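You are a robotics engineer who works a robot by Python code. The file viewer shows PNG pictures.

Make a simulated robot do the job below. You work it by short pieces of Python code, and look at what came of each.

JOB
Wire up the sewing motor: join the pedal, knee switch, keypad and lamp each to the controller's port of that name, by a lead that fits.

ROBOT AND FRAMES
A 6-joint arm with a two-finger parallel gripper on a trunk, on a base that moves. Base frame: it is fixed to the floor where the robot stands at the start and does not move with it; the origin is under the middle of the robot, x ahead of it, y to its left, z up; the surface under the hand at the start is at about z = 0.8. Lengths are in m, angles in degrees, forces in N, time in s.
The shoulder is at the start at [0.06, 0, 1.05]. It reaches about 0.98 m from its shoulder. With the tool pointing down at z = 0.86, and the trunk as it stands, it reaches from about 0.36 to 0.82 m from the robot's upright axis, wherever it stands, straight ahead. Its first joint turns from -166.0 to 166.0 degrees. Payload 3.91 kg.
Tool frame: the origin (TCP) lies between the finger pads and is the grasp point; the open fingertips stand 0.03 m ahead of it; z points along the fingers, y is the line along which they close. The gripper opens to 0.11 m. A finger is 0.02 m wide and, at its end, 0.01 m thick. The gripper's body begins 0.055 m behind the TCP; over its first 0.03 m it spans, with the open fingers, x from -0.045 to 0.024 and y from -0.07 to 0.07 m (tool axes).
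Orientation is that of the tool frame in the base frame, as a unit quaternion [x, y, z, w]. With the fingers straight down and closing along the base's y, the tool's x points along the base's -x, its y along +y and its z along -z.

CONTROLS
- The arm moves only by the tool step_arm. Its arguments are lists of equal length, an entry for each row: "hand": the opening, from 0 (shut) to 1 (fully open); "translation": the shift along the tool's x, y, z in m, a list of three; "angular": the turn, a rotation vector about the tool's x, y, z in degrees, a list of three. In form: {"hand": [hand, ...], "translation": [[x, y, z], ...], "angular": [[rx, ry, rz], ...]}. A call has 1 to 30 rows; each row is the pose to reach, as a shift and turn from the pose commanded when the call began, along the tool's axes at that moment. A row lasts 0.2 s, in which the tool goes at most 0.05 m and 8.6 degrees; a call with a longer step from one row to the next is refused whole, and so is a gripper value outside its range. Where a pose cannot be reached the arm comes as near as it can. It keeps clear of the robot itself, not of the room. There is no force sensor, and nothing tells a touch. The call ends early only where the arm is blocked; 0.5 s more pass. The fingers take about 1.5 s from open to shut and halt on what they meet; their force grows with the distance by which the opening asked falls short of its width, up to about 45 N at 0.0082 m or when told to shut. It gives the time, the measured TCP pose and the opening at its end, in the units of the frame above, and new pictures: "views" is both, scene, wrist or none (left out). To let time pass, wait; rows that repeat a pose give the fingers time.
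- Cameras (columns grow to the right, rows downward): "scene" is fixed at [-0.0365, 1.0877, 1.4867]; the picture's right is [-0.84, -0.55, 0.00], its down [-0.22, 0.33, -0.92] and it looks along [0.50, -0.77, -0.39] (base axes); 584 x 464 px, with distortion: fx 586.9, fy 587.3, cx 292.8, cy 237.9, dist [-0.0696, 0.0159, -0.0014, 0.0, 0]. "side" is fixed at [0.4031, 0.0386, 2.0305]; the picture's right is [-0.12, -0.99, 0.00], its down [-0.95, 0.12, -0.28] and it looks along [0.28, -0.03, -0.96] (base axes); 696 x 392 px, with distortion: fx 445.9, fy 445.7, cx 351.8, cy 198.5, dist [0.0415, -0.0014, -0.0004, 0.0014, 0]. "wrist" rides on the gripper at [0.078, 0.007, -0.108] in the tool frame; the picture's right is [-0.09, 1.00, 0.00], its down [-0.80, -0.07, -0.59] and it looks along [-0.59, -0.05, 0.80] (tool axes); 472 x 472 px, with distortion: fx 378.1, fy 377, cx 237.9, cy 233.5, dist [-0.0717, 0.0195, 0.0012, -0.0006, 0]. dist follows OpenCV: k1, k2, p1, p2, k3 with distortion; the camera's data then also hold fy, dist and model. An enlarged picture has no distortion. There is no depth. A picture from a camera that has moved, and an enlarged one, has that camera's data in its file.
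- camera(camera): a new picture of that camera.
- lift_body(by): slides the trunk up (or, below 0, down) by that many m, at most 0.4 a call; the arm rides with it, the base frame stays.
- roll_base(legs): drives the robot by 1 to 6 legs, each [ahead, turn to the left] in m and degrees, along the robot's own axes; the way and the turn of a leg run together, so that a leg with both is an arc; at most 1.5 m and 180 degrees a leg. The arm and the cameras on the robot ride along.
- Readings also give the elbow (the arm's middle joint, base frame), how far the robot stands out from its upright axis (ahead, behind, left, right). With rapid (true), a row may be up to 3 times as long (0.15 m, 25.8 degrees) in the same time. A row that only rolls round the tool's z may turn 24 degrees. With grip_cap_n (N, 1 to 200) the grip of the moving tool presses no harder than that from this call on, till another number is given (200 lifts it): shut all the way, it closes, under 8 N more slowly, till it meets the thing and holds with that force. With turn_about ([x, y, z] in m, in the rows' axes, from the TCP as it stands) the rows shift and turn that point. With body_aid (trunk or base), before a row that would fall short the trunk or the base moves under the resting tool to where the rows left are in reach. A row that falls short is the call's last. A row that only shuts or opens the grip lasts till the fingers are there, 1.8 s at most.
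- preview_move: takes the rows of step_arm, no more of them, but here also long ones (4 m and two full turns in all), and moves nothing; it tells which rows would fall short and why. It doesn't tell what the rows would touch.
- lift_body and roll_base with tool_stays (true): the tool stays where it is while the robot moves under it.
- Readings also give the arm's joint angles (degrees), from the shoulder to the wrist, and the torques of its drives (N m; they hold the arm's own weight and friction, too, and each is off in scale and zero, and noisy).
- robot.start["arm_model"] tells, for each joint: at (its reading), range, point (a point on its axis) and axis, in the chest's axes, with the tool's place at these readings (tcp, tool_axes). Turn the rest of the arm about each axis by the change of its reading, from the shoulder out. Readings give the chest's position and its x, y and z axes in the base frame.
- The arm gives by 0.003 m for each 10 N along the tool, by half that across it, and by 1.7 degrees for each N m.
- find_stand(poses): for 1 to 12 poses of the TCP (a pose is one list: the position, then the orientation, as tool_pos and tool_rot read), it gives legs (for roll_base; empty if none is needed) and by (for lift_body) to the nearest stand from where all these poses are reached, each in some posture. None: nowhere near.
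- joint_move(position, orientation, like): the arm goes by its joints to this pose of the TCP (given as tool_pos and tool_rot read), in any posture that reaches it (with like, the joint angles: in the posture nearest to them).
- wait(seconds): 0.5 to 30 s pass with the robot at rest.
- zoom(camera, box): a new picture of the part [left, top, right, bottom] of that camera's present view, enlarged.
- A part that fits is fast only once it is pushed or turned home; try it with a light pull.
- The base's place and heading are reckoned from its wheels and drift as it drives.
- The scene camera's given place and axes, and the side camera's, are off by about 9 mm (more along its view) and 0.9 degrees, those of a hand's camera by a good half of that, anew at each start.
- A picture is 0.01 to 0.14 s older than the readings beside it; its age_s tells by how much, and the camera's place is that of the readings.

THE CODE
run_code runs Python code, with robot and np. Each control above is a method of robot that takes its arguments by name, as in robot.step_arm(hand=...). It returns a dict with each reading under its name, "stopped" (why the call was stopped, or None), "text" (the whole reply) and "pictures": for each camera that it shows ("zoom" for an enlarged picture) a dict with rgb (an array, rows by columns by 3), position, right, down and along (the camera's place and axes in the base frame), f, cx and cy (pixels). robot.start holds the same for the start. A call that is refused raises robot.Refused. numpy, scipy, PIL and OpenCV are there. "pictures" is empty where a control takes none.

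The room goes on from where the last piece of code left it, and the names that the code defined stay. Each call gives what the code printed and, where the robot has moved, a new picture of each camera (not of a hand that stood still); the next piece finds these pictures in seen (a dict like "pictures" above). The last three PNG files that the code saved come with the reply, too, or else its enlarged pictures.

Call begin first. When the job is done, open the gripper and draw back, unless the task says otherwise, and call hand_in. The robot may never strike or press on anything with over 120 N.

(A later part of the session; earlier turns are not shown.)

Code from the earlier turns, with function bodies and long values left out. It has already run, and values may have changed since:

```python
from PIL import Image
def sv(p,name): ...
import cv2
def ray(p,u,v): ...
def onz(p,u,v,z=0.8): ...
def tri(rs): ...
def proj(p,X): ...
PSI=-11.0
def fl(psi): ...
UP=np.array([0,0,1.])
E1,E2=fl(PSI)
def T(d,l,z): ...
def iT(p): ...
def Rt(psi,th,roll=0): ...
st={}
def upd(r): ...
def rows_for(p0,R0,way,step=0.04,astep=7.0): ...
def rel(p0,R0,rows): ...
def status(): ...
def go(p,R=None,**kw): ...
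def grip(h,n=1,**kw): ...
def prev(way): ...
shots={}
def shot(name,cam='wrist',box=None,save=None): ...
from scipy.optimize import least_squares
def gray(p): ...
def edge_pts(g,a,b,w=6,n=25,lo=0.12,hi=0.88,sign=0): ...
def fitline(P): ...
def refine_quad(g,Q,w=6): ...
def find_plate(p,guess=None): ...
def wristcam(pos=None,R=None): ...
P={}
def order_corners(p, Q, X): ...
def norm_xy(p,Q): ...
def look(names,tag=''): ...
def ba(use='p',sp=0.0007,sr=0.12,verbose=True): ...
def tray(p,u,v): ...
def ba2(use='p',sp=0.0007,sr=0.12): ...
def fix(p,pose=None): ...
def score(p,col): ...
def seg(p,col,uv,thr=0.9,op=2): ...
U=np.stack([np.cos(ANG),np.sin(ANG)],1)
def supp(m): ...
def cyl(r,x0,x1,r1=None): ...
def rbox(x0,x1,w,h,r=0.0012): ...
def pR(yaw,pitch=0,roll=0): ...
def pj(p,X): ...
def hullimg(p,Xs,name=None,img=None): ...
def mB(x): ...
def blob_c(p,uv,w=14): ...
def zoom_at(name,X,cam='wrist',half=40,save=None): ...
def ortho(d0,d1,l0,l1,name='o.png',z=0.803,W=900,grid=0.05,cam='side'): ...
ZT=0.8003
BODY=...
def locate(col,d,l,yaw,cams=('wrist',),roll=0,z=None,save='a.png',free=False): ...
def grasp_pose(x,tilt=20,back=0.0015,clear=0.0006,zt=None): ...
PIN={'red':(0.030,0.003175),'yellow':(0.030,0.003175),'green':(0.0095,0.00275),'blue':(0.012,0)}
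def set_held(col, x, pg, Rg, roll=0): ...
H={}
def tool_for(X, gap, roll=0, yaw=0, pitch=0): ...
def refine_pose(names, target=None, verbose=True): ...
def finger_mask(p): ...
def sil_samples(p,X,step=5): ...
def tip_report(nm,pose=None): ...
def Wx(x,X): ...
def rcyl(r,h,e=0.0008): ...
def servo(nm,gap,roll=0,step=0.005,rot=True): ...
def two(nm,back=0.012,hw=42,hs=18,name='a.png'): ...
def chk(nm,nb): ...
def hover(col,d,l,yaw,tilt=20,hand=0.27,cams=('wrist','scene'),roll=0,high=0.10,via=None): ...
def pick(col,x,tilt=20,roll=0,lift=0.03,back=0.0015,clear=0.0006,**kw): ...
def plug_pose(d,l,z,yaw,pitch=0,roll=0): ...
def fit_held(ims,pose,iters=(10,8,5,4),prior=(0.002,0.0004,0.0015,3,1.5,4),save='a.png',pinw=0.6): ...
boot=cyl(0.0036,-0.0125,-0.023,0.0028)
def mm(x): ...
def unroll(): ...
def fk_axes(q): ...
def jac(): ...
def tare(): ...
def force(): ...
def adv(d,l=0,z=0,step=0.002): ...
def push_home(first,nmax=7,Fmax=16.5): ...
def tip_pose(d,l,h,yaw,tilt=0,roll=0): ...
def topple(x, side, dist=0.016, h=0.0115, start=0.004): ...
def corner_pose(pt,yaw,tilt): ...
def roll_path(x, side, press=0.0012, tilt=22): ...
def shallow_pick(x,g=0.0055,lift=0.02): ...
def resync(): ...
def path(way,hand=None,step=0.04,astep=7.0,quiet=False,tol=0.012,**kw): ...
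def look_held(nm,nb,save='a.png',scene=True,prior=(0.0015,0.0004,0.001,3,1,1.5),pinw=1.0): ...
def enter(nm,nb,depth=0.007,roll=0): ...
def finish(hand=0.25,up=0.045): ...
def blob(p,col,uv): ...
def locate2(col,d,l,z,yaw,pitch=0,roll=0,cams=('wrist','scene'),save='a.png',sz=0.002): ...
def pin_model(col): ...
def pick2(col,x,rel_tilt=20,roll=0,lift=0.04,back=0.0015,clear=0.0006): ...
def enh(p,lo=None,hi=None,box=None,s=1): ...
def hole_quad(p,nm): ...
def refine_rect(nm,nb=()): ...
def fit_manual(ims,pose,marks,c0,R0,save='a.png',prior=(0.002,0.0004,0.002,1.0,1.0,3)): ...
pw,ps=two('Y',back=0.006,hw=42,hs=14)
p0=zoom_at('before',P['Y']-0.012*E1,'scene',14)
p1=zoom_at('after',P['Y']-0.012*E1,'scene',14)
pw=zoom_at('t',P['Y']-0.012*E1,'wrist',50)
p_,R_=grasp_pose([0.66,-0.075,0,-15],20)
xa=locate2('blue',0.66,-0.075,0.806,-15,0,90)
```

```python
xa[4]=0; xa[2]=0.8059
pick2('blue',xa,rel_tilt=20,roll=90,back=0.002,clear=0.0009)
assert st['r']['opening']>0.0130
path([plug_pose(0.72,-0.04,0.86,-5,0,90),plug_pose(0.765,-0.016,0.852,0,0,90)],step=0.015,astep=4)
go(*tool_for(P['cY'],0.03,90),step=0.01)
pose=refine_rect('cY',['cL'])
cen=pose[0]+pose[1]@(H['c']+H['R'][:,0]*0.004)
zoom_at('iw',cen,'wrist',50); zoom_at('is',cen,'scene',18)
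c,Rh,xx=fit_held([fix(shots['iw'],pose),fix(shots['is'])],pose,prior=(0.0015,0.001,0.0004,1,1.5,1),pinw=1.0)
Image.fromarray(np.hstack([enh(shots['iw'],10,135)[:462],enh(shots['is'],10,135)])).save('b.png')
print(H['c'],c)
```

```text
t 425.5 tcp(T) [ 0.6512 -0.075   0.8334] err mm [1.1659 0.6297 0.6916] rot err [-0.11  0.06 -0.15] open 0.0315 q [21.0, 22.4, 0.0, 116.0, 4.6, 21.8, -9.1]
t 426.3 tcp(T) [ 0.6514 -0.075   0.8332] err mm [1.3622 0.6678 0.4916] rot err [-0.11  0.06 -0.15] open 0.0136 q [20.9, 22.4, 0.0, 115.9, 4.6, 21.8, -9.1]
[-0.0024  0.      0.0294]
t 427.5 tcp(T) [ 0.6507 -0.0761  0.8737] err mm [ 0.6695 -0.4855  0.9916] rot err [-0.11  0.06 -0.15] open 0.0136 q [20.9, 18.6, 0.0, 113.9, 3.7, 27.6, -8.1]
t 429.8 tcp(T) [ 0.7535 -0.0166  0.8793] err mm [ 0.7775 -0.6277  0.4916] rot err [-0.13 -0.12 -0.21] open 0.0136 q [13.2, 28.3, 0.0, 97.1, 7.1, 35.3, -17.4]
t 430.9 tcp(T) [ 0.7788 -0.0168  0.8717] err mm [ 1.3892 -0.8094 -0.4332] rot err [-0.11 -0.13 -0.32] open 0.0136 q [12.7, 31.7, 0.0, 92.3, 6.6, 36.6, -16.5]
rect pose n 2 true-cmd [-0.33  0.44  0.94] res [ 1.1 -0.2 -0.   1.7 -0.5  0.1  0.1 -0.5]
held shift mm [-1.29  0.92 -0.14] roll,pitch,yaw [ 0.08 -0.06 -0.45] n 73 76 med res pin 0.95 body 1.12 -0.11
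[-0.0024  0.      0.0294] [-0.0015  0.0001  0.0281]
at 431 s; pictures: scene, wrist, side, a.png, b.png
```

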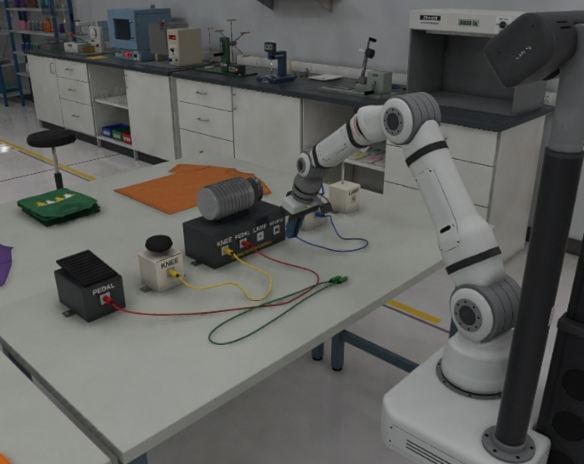

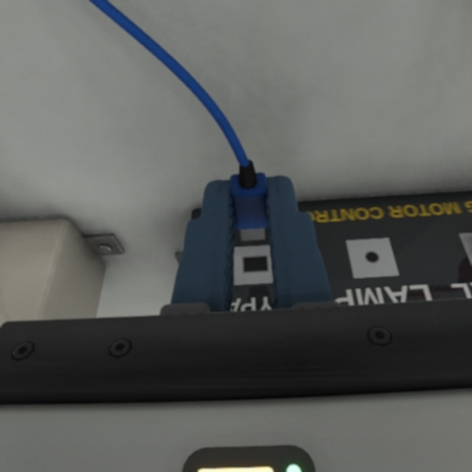

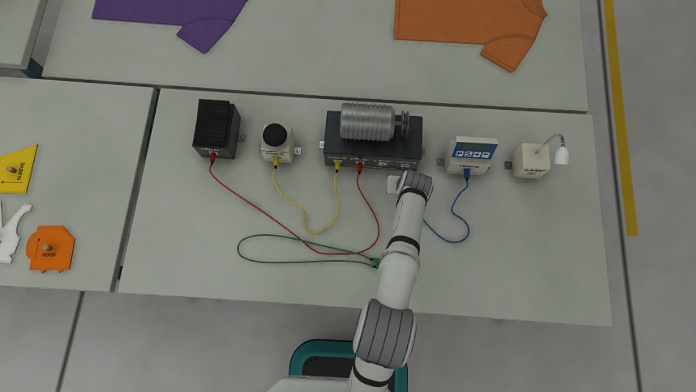

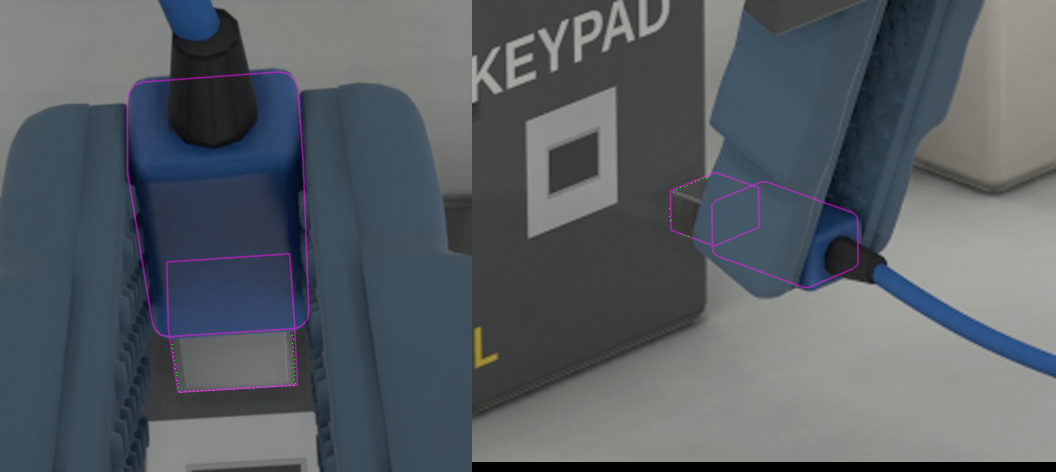

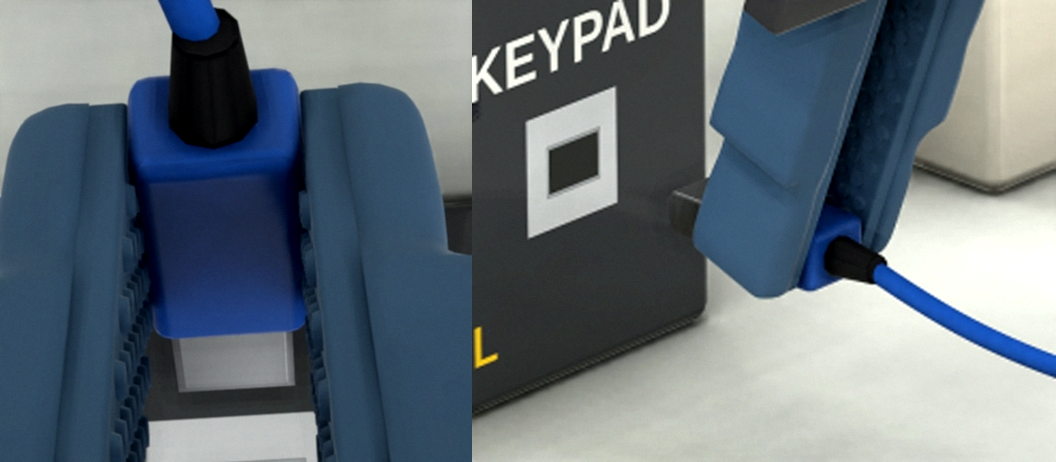

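```python
H['c'],H['R']=c,Rh; tip_report('cY')
servo('cY',0.017,90); refine_rect('cY',['cL']); tip_report('cY')
servo('cY',0.003,90,rot=False); tare(); pw,ps=two('cY',back=0.006,hw=36,hs=14)
Image.fromarray(np.hstack([enh(pw,10,135)[:462],enh(ps,10,135)])).save('a.png')
adv(0.003,step=0.0015); adv(0.003,step=0.0015)
pw,ps=two('cY',back=0.006,hw=36,hs=14,name='b.png')
Image.fromarray(np.hstack([enh(pw,10,135)[:462],enh(ps,10,135)])).save('b.png')
```

```text
tip - port mm (d,l,z) [-31.59   0.43   1.71] yaw,pitch,roll [-0.1  -0.39 89.91]
t 432.0 tcp(T) [ 0.7925 -0.017   0.869 ] err mm [ 0.6628 -0.4723 -1.1779] rot err [-0.3  -0.19 -0.34] open 0.0136 q [12.5, 33.6, 0.0, 89.7, 6.7, 36.8, -16.3]
rect pose n 2 true-cmd [-0.09  0.97  0.1 ] res [ 1.5  0.1  0.3  0.9 -0.5  0.3  0.2 -0.7]
tip - port mm (d,l,z) [-16.75   0.44  -0.83] yaw,pitch,roll [-0.07  0.02 89.91]
t 432.9 tcp(T) [ 0.8068 -0.0167  0.8709] err mm [ 1.2071  0.3069 -0.1061] rot err [-0.19 -0.2  -0.31] open 0.0136 q [12.2, 35.4, 0.0, 86.4, 6.3, 38.2, -15.6]
adv 3.0 -> tip depth 2.3 lag [ 2.2 -0.1 -0.5] F [-0.4  0.1  0.6] open 0.0136
adv 3.0 -> tip depth 3.9 lag [ 0.9  0.3 -0. ] F [ 2.8 -0.8  0.3] open 0.0136
at 434 s; pictures: scene, wrist, side, a.png, b.png
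```

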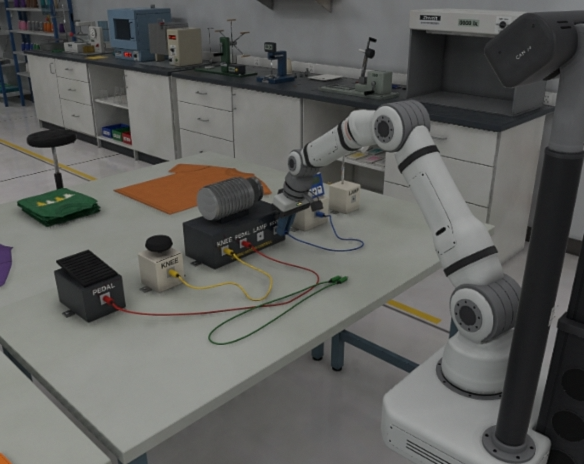

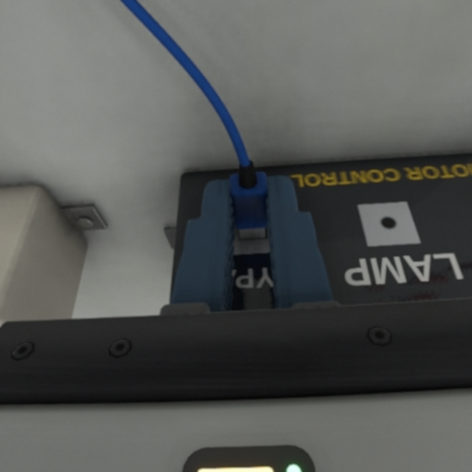

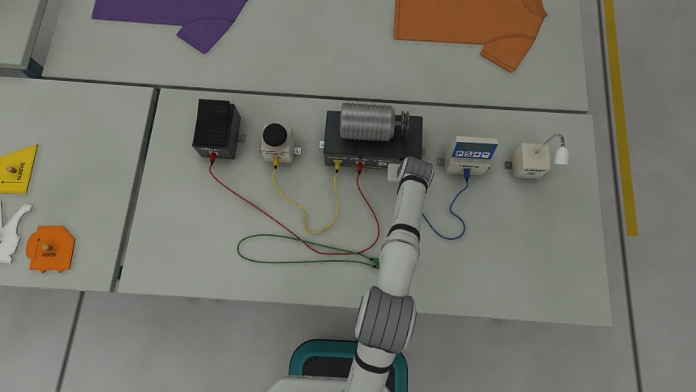

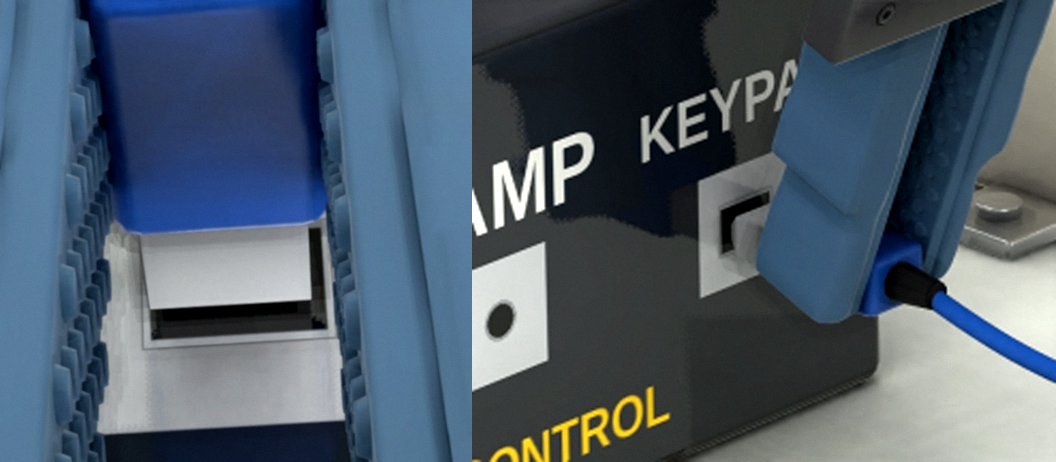

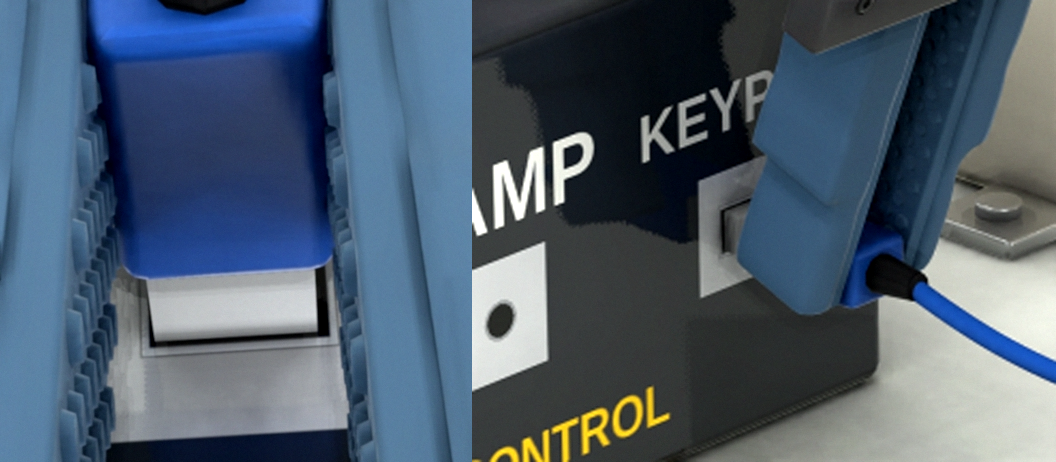

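```python
adv(0.003,0.0002,0)
push_home([0.003,0.002],nmax=7)
finish(hand=0.27)
p1=zoom_at('after',P['cY']-0.012*E1,'scene',14); pw=zoom_at('t',P['cY']-0.012*E1,'wrist',50)
Image.fromarray(np.hstack([enh(pw,10,135)[:462],enh(p1,10,135)])).save('a.png')
path([(T(0.70,0.0,0.96),Rt(PSI-20,20)),(T(0.565,0.065,0.90),Rt(PSI-90,10))])
zoom_at('g',T(0.565,0.06,0.805),'wrist',100,save='b.png');
```

```text
adv 3.0 -> tip depth 5.6 lag [-0.5  0.1 -0.4] F [ 3.3 -0.5 -0. ] open 0.0136
adv 3.0 -> tip depth 7.9 lag [-1.  -0.5 -0.2] F [ 7.6 -1.5  0.2] open 0.0136
adv 2.0 -> tip depth 8.0 lag [-2.8  0.6 -0.4] F [ 9.8 -1.   0.5] open 0.0136
adv 1.5 -> tip depth 10.6 lag [-1.8 -0.4 -0.1] F [ 9.6 -0.6 -0.5] open 0.0136
adv 1.5 -> tip depth 11.9 lag [-1.9  0.1  0.9] F [ 9.4 -0.7 -0.8] open 0.0136
adv 1.5 -> tip depth 13.6 lag [-1.8 -0.1  0.2] F [ 9.5 -0.8 -0.8] open 0.0136
adv 1.5 -> tip depth 13.6 lag [-3.1 -0.2  0.2] F [12.  -1.  -0.4] open 0.0136
adv 1.5 -> tip depth 13.7 lag [-4.5 -0.2  0.3] F [16.3 -1.1 -0.7] open 0.0136
adv 1.5 -> tip depth 13.7 lag [-5.9 -0.2  0.4] F [20.1 -1.5 -0.9] open 0.0136
adv -8.2 -> tip depth 13.6 lag [ 1.7 -0.2 -0.1] F [-1.3 -1.5  1.7] open 0.0136
adv 6.5 -> tip depth 13.6 lag [-4.3 -0.3  0.3] F [15.6 -1.3 -0.9] open 0.0136
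adv -4.8 -> tip depth 13.7 lag [ 0.3 -0.2  0.1] F [ 2.8 -0.2  0.4] open 0.0136
t 441.4 tcp(T) [ 0.8237 -0.0166  0.87  ] err mm [ 1.6568  0.1332 -1.0061] rot err [-0.07  0.27 -0.07] open 0.0298 q [11.9, 37.7, 0.0, 82.1, 5.9, 40.6, -15.0]
t 445.8 tcp(T) [0.5649 0.0641 0.9003] err mm [-0.1446 -0.9436  0.3   ] rot err [-0.21 -0.23 -0.22] open 0.0298 q [0.9, 9.7, 0.0, 119.7, -13.2, 51.0, 98.5]
at 446 s; pictures: scene, wrist, side, a.png, b.png
```

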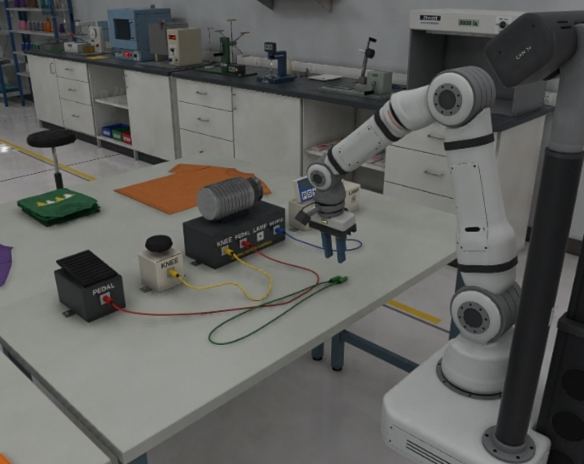

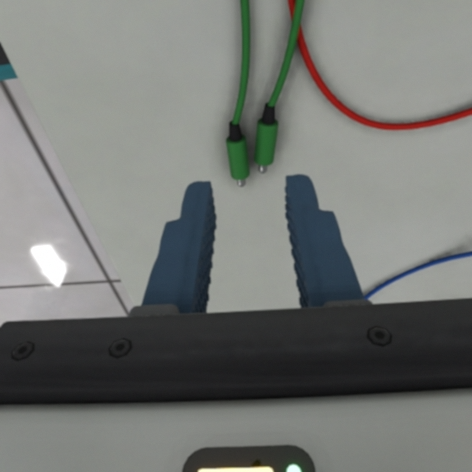

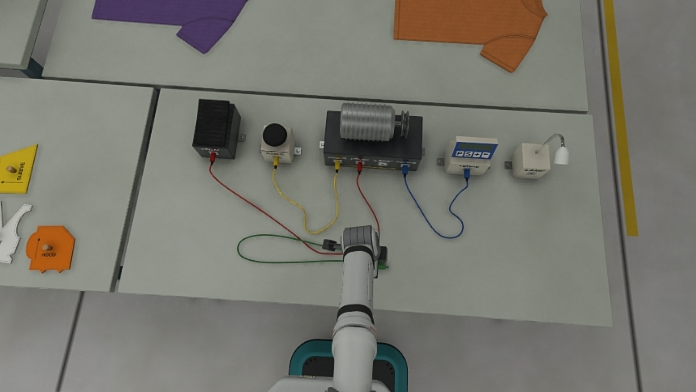

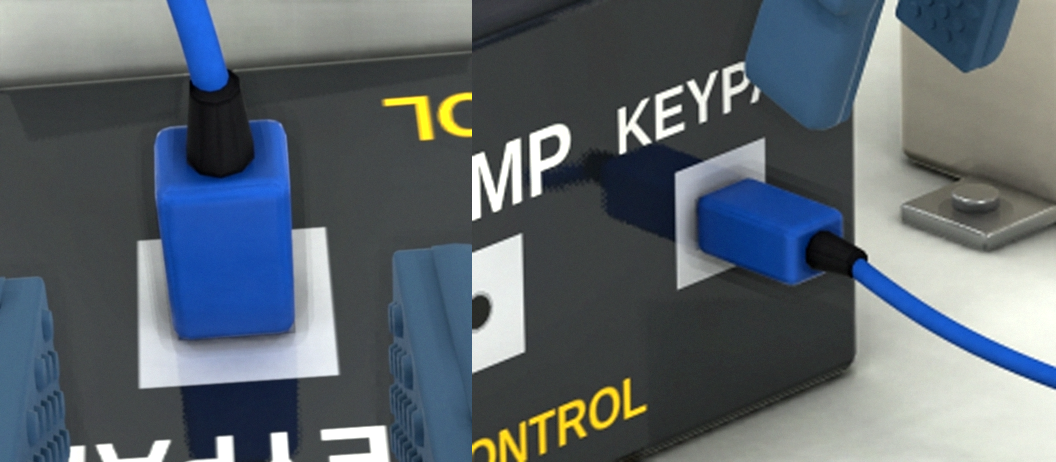

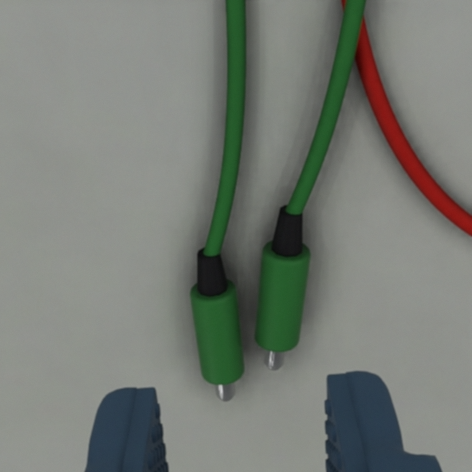

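```python
pg=fix(shots['g'])
for n,uv,z in [('g2 body',(217,333),0.806),('g1 body',(282,298),0.806),('g2 cab',(235,80),0.803),('g2 cab0',(236,10),0.803),('g2 cab1',(229,170),0.803),('g1 cab',(340,80),0.805),('g1 cab1',(312,170),0.805)]:
    print(n,iT(onz(pg,*uv,z)))
c=onz(pg,235,70,0.803); c=iT(c)
Rg=Rt(PSI-92,0); pc=T(c[0]-0.0015,c[1],ZT+0.0008+0.03)
go(pc+0.03*UP,Rg,hand=0.105); grip(0.105)
go(pc+0.008*UP,Rg,step=0.008)
zoom_at('t',T(c[0],c[1]-0.01,0.805),'wrist',70,save='a.png');
```

```text
g2 body [0.5583 0.0352 0.806 ]
g1 body [0.5756 0.044  0.806 ]
g2 cab [0.5678 0.0959 0.803 ]
g2 cab0 [0.5691 0.1091 0.803 ]
g2 cab1 [0.565  0.0767 0.803 ]
g1 cab [0.5897 0.0945 0.805 ]
g1 cab1 [0.5836 0.0758 0.805 ]
t 446.7 tcp(T) [0.5673 0.0971 0.8607] err mm [ 0.7905 -0.7514 -0.4   ] rot err [-0.23  0.11 -0.07] open 0.0117 q [1.2, 13.3, 0.0, 121.7, -0.4, 44.9, 91.9]
t 446.9 tcp(T) [0.5675 0.0968 0.8607] err mm [ 0.965 -1.125 -0.4  ] rot err [-0.23  0.11 -0.07] open 0.0117 q [1.3, 13.3, 0.0, 121.7, -0.4, 45.0, 91.8]
t 447.9 tcp(T) [0.5671 0.0983 0.839 ] err mm [ 0.5615  0.4265 -0.1   ] rot err [-0.23  0.11 -0.07] open 0.0117 q [1.3, 15.6, 0.0, 122.9, -0.4, 41.5, 91.9]
at 448 s; pictures: scene, wrist, side, a.png
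```

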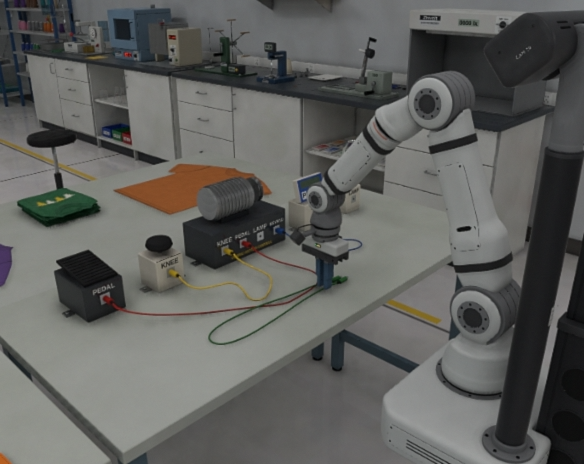

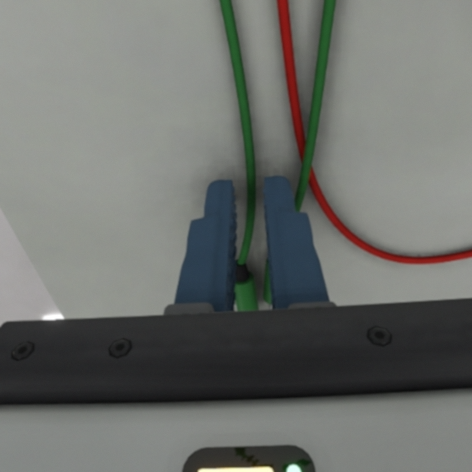

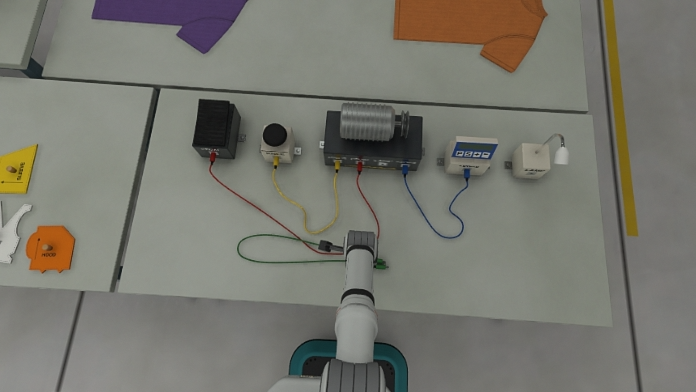

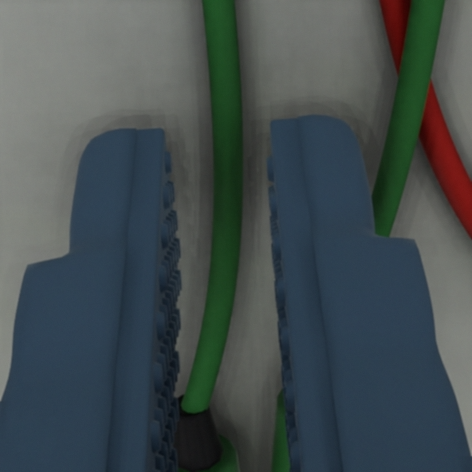

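```python
go(pc,Rg,step=0.004); grip(0.02,n=2)
go(pc+0.006*UP,Rg,step=0.003)
go(T(c[0]-0.04,c[1]-0.025,ZT+0.037),Rt(PSI-105,0),step=0.006,astep=3)
go(st['cp']-0.005*UP,step=0.003); grip(0.13)
go(st['cp']+0.05*UP,step=0.02)
go(T(0.56,0.07,0.89),Rt(PSI-95,12),hand=0.25)
zoom_at('g',T(0.555,0.035,0.805),'wrist',110,save='a.png');
```

```text
t 448.7 tcp(T) [0.5676 0.0976 0.832 ] err mm [ 1.1068 -0.2825  0.9   ] rot err [-0.23  0.11 -0.07] open 0.0117 q [1.3, 16.4, 0.0, 123.3, -0.4, 40.4, 91.9]
t 449.6 tcp(T) [0.5677 0.0976 0.8317] err mm [ 1.205  -0.2634  0.6   ] rot err [-0.23  0.11 -0.07] open 0.0038 q [1.2, 16.4, 0.0, 123.3, -0.4, 40.4, 91.9]
t 450.4 tcp(T) [0.5669 0.0983 0.8367] err mm [ 0.3652  0.3883 -0.4   ] rot err [-0.23  0.11 -0.07] open 0.0038 q [1.1, 15.7, 0.0, 123.0, -0.4, 41.2, 92.0]
t 452.4 tcp(T) [0.5297 0.0733 0.8371] err mm [ 1.7422  0.4467 -0.2   ] rot err [ 0.06 -0.1   0.01] open 0.0038 q [5.1, 11.4, 0.0, 129.3, -0.1, 39.1, 100.8]
t 453.3 tcp(T) [0.5292 0.0721 0.833 ] err mm [ 1.1668 -0.7857  0.7   ] rot err [-0.1  -0.06  0.17] open 0.0038 q [5.1, 12.0, 0.0, 129.5, -0.1, 38.5, 100.8]
t 454.1 tcp(T) [0.5292 0.0721 0.8328] err mm [ 1.1668 -0.7857  0.5   ] rot err [-0.1  -0.06  0.17] open 0.0142 q [5.1, 12.0, 0.0, 129.5, -0.1, 38.5, 100.8]
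t 455.2 tcp(T) [0.5294 0.0738 0.8831] err mm [1.4505 0.8994 0.8   ] rot err [-0.1  -0.06  0.17] open 0.0142 q [5.1, 6.7, 0.0, 126.5, -0.1, 46.7, 100.8]
t 456.2 tcp(T) [0.5615 0.0706 0.8901] err mm [1.5375 0.6443 0.1   ] rot err [-0.24 -0.11 -0.17] open 0.0273 q [-0.9, 10.7, 0.0, 120.5, -15.7, 51.2, 107.0]
at 456 s; pictures: scene, wrist, side, a.png
```

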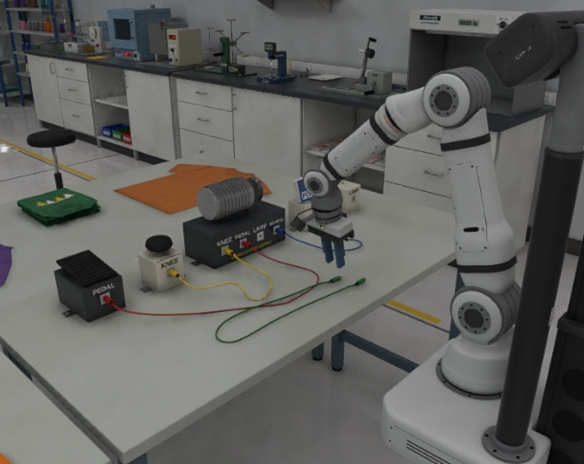

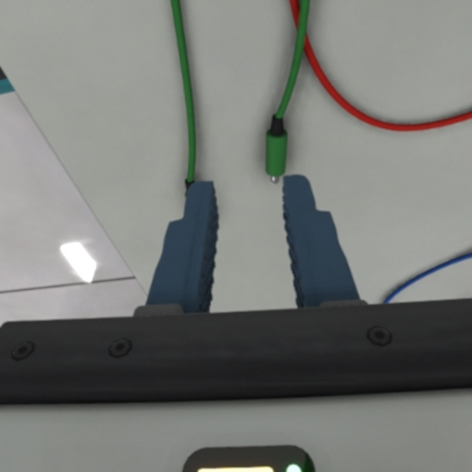

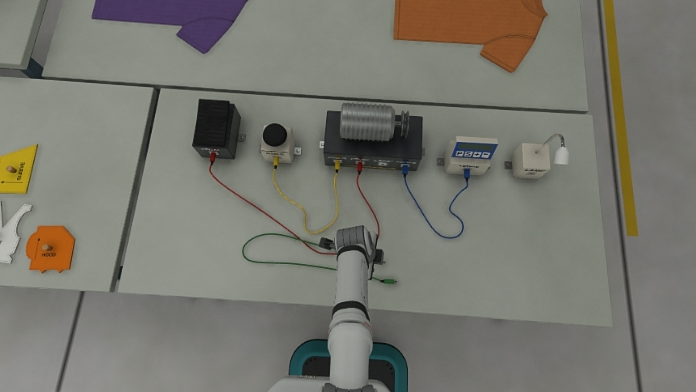

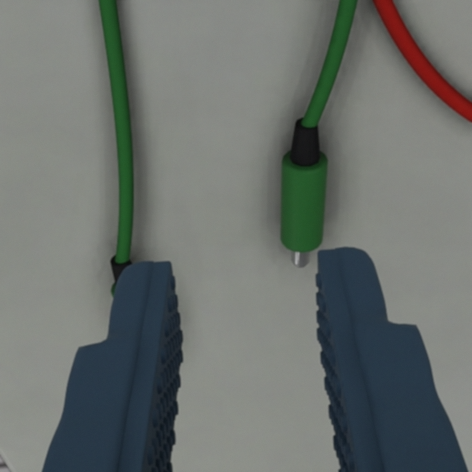

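```python
p_,R_=grasp_pose([0.5756,0.044,0,-101],20)
go(p_+0.03*UP,R_)
X=T(0.5756,0.044,0.806)
ps_=[zoom_at('gw',X,'wrist',50),zoom_at('gs',X,'scene',18)]
ms=[seg(p,'green',pj(p,X)[0],op=5) for p in ps_]; hs=[supp(m) for m in ms]
def mm(x): return T(*x[:3])+rcyl(x[5],x[4],0.0004)@pR(PSI+x[3],x[6]).T
x0=np.array([0.5756,0.044,0.806,-101,0.0125,0.0056,0])
for it in range(2):
    V=[]
    for p in ps_:
        uvb=pj(p,mm(x0)); ex=uvb[(uvb@U.T).argmax(0)]
        hb=cv2.convexHull(pj(p,T(*x0[:3])+boot@pR(PSI+x0[3]).T).astype(np.float32))
        V.append(np.array([cv2.pointPolygonTest(hb,(float(e[0]),float(e[1])),True)<-1 for e in ex]))
    s=least_squares(lambda x:np.concatenate([((pj(p,mm(x))@U.T).max(0)-h)[v] for p,h,v in zip(ps_,hs,V)]+[[x[6]/1.0]]),x0,x_scale=[1e-3]*3+[1]+[1e-3]*2+[1],loss='soft_l1'); x0=s.x
print(s.x*[1,1,1,1,1000,1000,1],np.abs(s.fun).mean())
ims=[hullimg(p,[mm(s.x),T(*s.x[:3])+pin_model('green')@pR(PSI+s.x[3],s.x[6]).T]) for p in ps_]
Image.fromarray(np.hstack([ims[0][:462],ims[1]])).save('a.png')
Image.fromarray(np.hstack([enh(ps_[0])[:462],enh(ps_[1])])).save('b.png')
```

```text
t 457.0 tcp(T) [0.5781 0.0552 0.8629] err mm [ 0.2409 -0.3262  0.4916] rot err [ 0.13 -0.17  0.08] open 0.0273 q [-2.0, 17.2, 0.0, 117.8, -24.5, 52.4, 120.1]
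[  0.5735   0.0452   0.8065 -97.6616  12.4102   5.712    1.8248] 2.2958285288796634
at 457 s; pictures: scene, wrist, side, a.png, b.png
```

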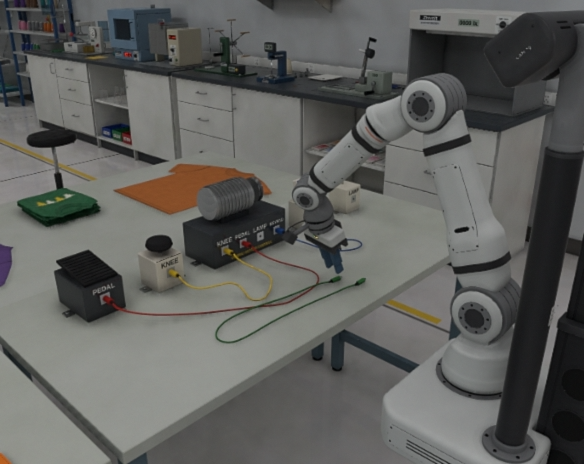

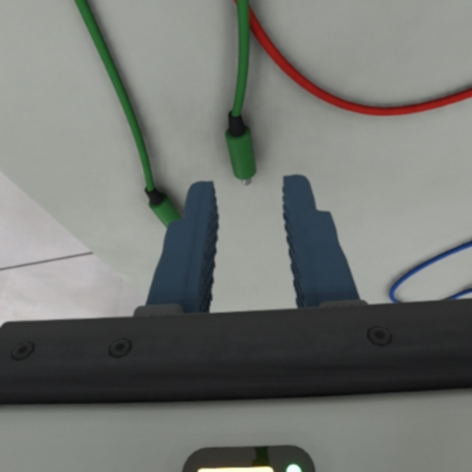

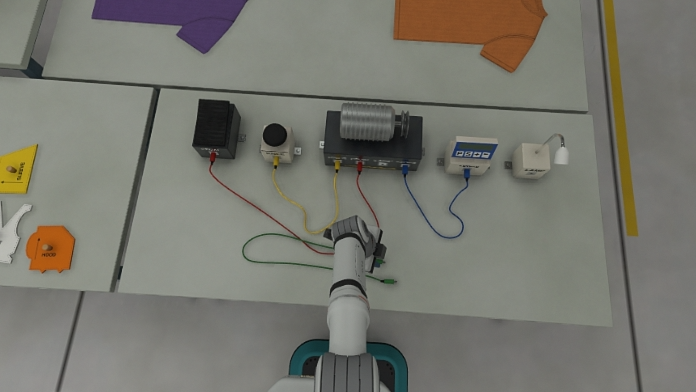

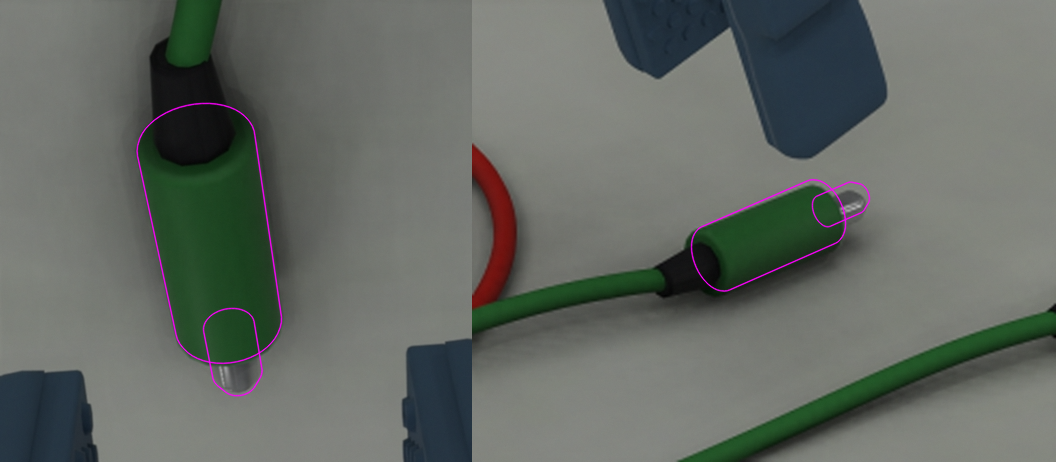

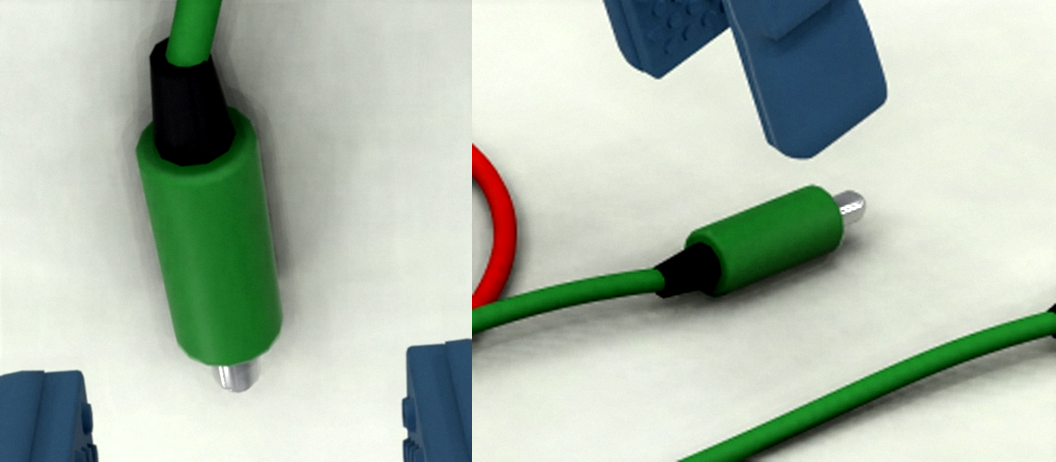

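```python
BODY['green']=rcyl(0.0057,0.0127,0.0005); PIN['green']=(0.0093,0.00275)
xg=locate2('green',0.5735,0.045,0.806,-98,0,0,cams=('wrist',),sz=0.0005,save=None)
xg[4]=0; xg[2]=0.8059
pick2('green',xg,rel_tilt=19,back=0.002,clear=0.0003,lift=0.05)
assert st['r']['opening']>0.009
path([plug_pose(0.62,0.01,0.89,-80),plug_pose(0.69,0.01,0.895,-45),plug_pose(0.755,0.04,0.87,-10),plug_pose(0.775,0.0476,0.85,0)],step=0.015,astep=5)
go(*tool_for(P['cL'],0.028),step=0.01)
look_held('cL',[],prior=(0.0015,0.0004,0.001,3,1,2))
zoom_at('t',T(0.66,0.12,0.83),'scene',90,save='b.png');
```

```text
green at [  0.5733   0.0445   0.8061 -97.9557   0.4564  -0.4402] res 0.42
t 458.8 tcp(T) [0.5763 0.056  0.8333] err mm [ 1.3691 -0.1335  1.1764] rot err [-0.06  0.07  0.04] open 0.0273 q [-1.9, 19.5, 0.0, 120.5, -26.2, 46.8, 119.8]
t 459.6 tcp(T) [0.5764 0.0561 0.8338] err mm [ 1.4481 -0.0162  1.6764] rot err [-0.06  0.07  0.04] open 0.01 q [-2.0, 19.4, 0.0, 120.5, -26.2, 46.9, 119.8]
[-0.0026  0.      0.0286]
t 461.1 tcp(T) [0.5766 0.0556 0.8828] err mm [ 1.6417 -0.4879  0.6764] rot err [-0.06  0.07  0.04] open 0.01 q [-1.9, 14.6, 0.0, 117.9, -23.5, 53.6, 115.7]
t 465.8 tcp(T) [0.7646 0.0469 0.8767] err mm [ 1.3747 -0.7451  0.4764] rot err [ 0.07 -0.08  0.08] open 0.01 q [6.5, 28.8, 0.0, 96.5, 3.3, 35.8, -8.1]
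t 466.7 tcp(T) [0.786  0.0477 0.8726] err mm [2.7313 0.1038 1.0516] rot err [-0.02 -0.07 -0.05] open 0.0099 q [6.3, 31.6, 0.0, 92.3, 3.1, 37.1, -7.6]
pose from ['cL'] true-cmd mm [ 1.4  -0.44  0.59] rot [-0.01 -0.08 -0.07] res 0.01
held shift mm [-1.41  0.23  0.05] roll,pitch,yaw [ 0.16  0.44 -0.09] n 23 69 med res pin 0.47 body 0.74 -0.54
tip - port mm (d,l,z) [-27.98  -0.29   0.85] yaw,pitch,roll [-0.16  0.52 -0.01]
at 467 s; pictures: scene, wrist, side, a.png, b.png
```

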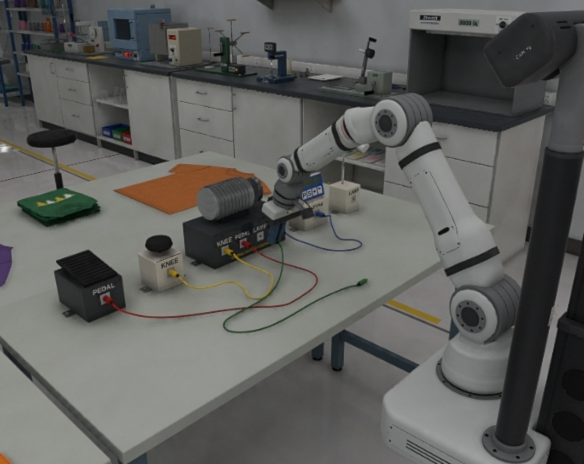

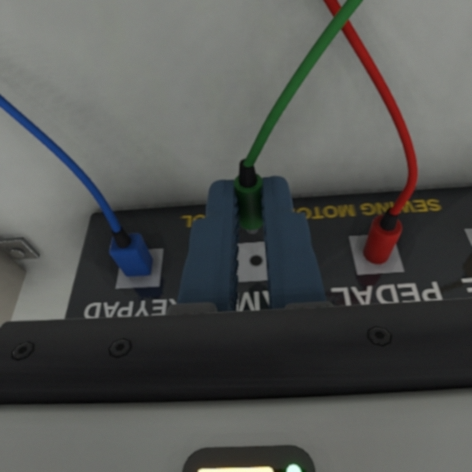

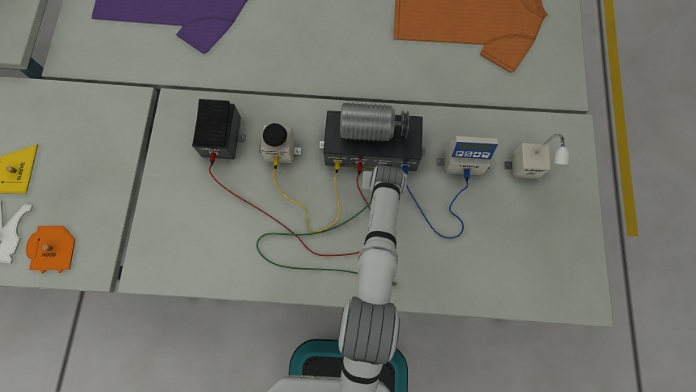

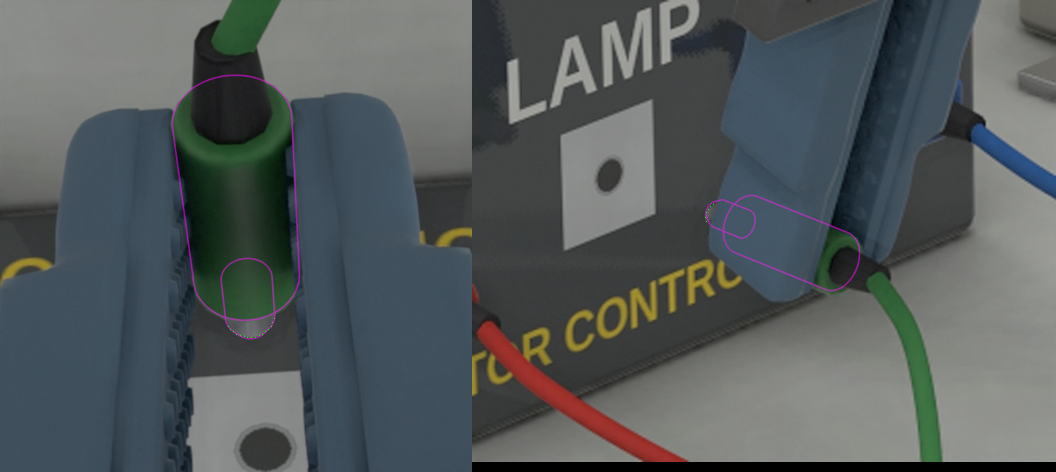

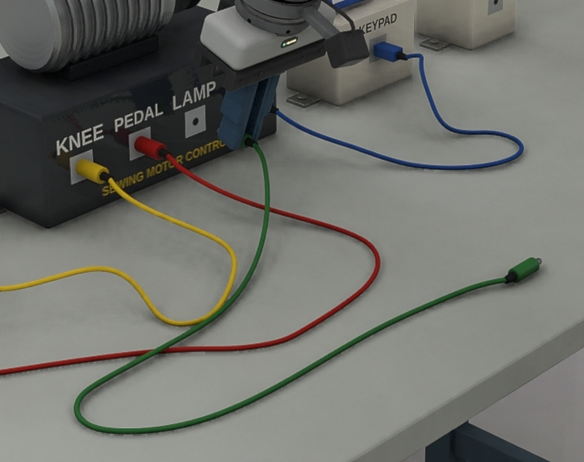

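```python
servo('cL',0.015); refine_pose(['cL'],'cL'); tip_report('cL')
servo('cL',0.003,rot=False); tare(); pw,ps=two('cL',back=0.006,hw=36,hs=14)
Image.fromarray(np.hstack([enh(pw,10,135)[:462],enh(ps,10,135)])).save('a.png')
adv(0.003,step=0.0015); adv(0.003,step=0.0015)
pw,ps=two('cL',back=0.006,hw=36,hs=14,name='b.png')
Image.fromarray(np.hstack([enh(pw,10,135)[:462],enh(ps,10,135)])).save('b.png')
```

```text
t 467.8 tcp(T) [0.7972 0.0472 0.871 ] err mm [ 0.7067 -0.5648  0.0065] rot err [-0.21 -0.23 -0.24] open 0.0099 q [6.0, 33.5, 0.0, 89.2, 2.3, 38.7, -6.8]
pose from ['cL'] true-cmd mm [ 0.26 -0.39 -0.14] rot [-0.16 -0.27 -0.24] res 0.01
tip - port mm (d,l,z) [-16.05  -0.12  -0.62] yaw,pitch,roll [-0.17  0.19 -0.15]
t 468.7 tcp(T) [0.8111 0.0476 0.8721] err mm [ 1.524  -0.2314  0.4876] rot err [-0.32 -0.22 -0.25] open 0.0099 q [5.9, 35.2, 0.0, 86.1, 2.1, 40.1, -6.5]
adv 3.0 -> tip depth 0.5 lag [ 0.8 -0.2  1.1] F [ 0.6  0.4 -0.6] open 0.0099
adv 3.0 -> tip depth 2.1 lag [-0.5  0.8 -0.1] F [ 4.5  0.  -0.8] open 0.0099
at 470 s; pictures: scene, wrist, side, a.png, b.png
```

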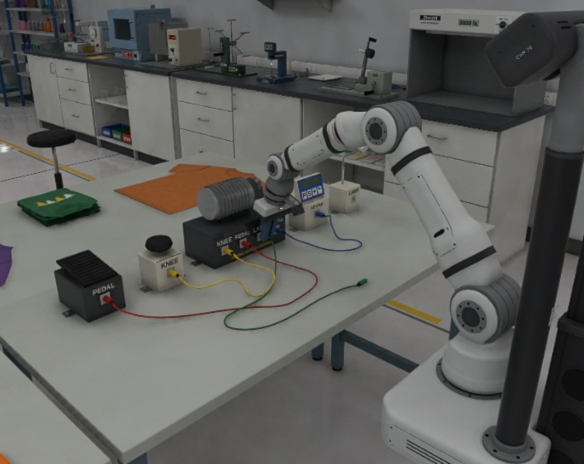

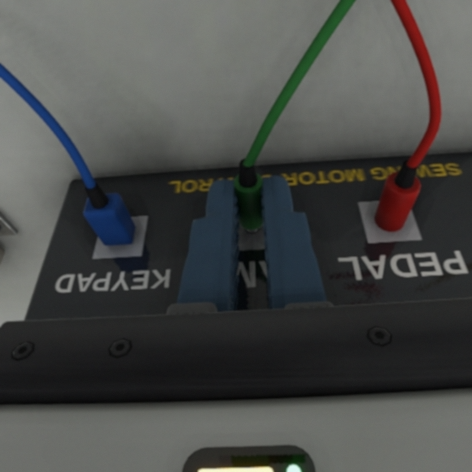

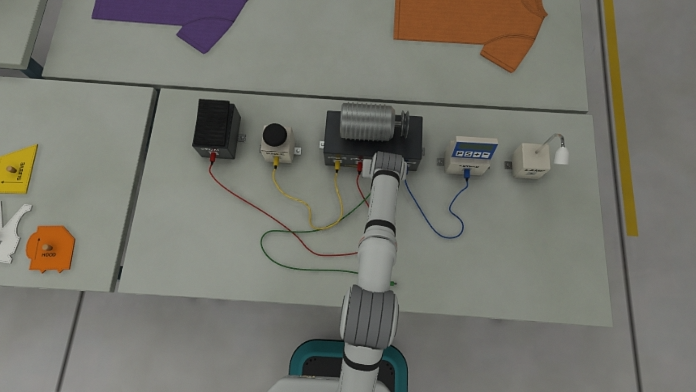

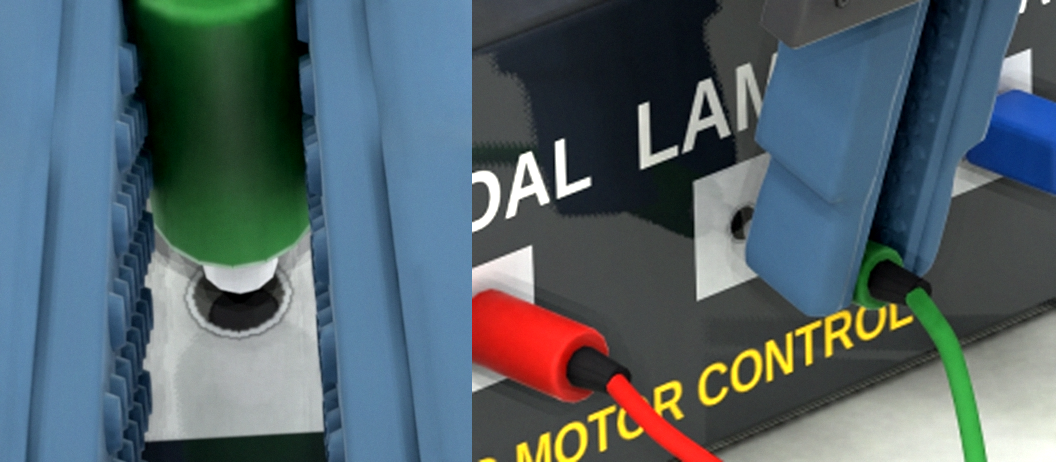

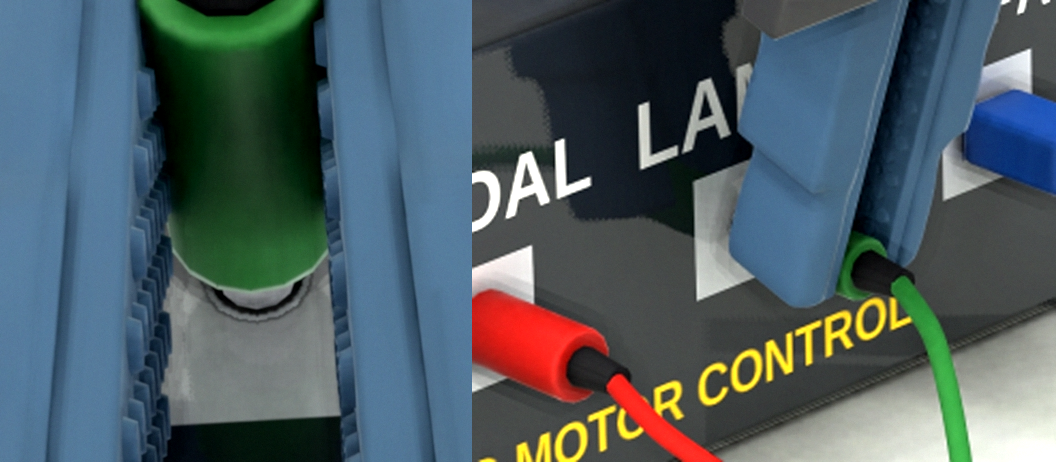

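```python
push_home([0.002,0.002],nmax=9)
d_=1000*(iT(st['p']+st['R']@(H['c']+H['R'][:,0]*0.0218))[0]-0.8449)
if d_>8:
    finish(hand=0.23)
p1=zoom_at('after',P['cL']-0.012*E1,'scene',14); pw=zoom_at('t',P['cL']-0.012*E1,'wrist',50)
Image.fromarray(np.hstack([enh(pw,10,135)[:462],enh(p1,10,135)])).save('a.png')
```

```text
adv 2.0 -> tip depth 3.0 lag [-1.5 -0.8  0.7] F [ 5.4  0.3 -0.5] open 0.0099
adv 2.0 -> tip depth 4.1 lag [-2.3 -1.   0.8] F [ 9.2  1.5 -1.4] open 0.0099
adv 1.5 -> tip depth 5.2 lag [-2.6 -0.4  0.6] F [11.4  1.8 -0.2] open 0.0099
adv 1.5 -> tip depth 7.3 lag [-2.1 -0.   0.2] F [ 9.5  1.2 -0.4] open 0.0099
adv 1.5 -> tip depth 9.3 lag [-1.6 -0.8  1.8] F [ 9.7  1.1 -0.7] open 0.0099
adv 1.5 -> tip depth 9.3 lag [-3.1 -0.8  1.8] F [14.4  1.  -3.4] open 0.0099
adv 1.5 -> tip depth 9.3 lag [-4.5 -0.7  1.9] F [18.2  0.8 -3.9] open 0.0099
adv -7.5 -> tip depth 9.3 lag [ 2.8 -0.7  1.5] F [-3.4  0.7  0.8] open 0.0099
adv 6.5 -> tip depth 9.4 lag [-3.4 -0.7  1.8] F [11.3  0.2 -2.1] open 0.0099
adv -3.3 -> tip depth 9.4 lag [-0.2 -0.7  1.7] F [ 3.2  0.4 -0.4] open 0.0099
t 476.5 tcp(T) [0.8229 0.0485 0.8724] err mm [0.1745 0.6268 0.7876] rot err [-0.46  0.15  0.07] open 0.0251 q [5.8, 37.0, 0.0, 82.8, 2.0, 41.8, -6.5]
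at 478 s; pictures: scene, wrist, side, a.png
```

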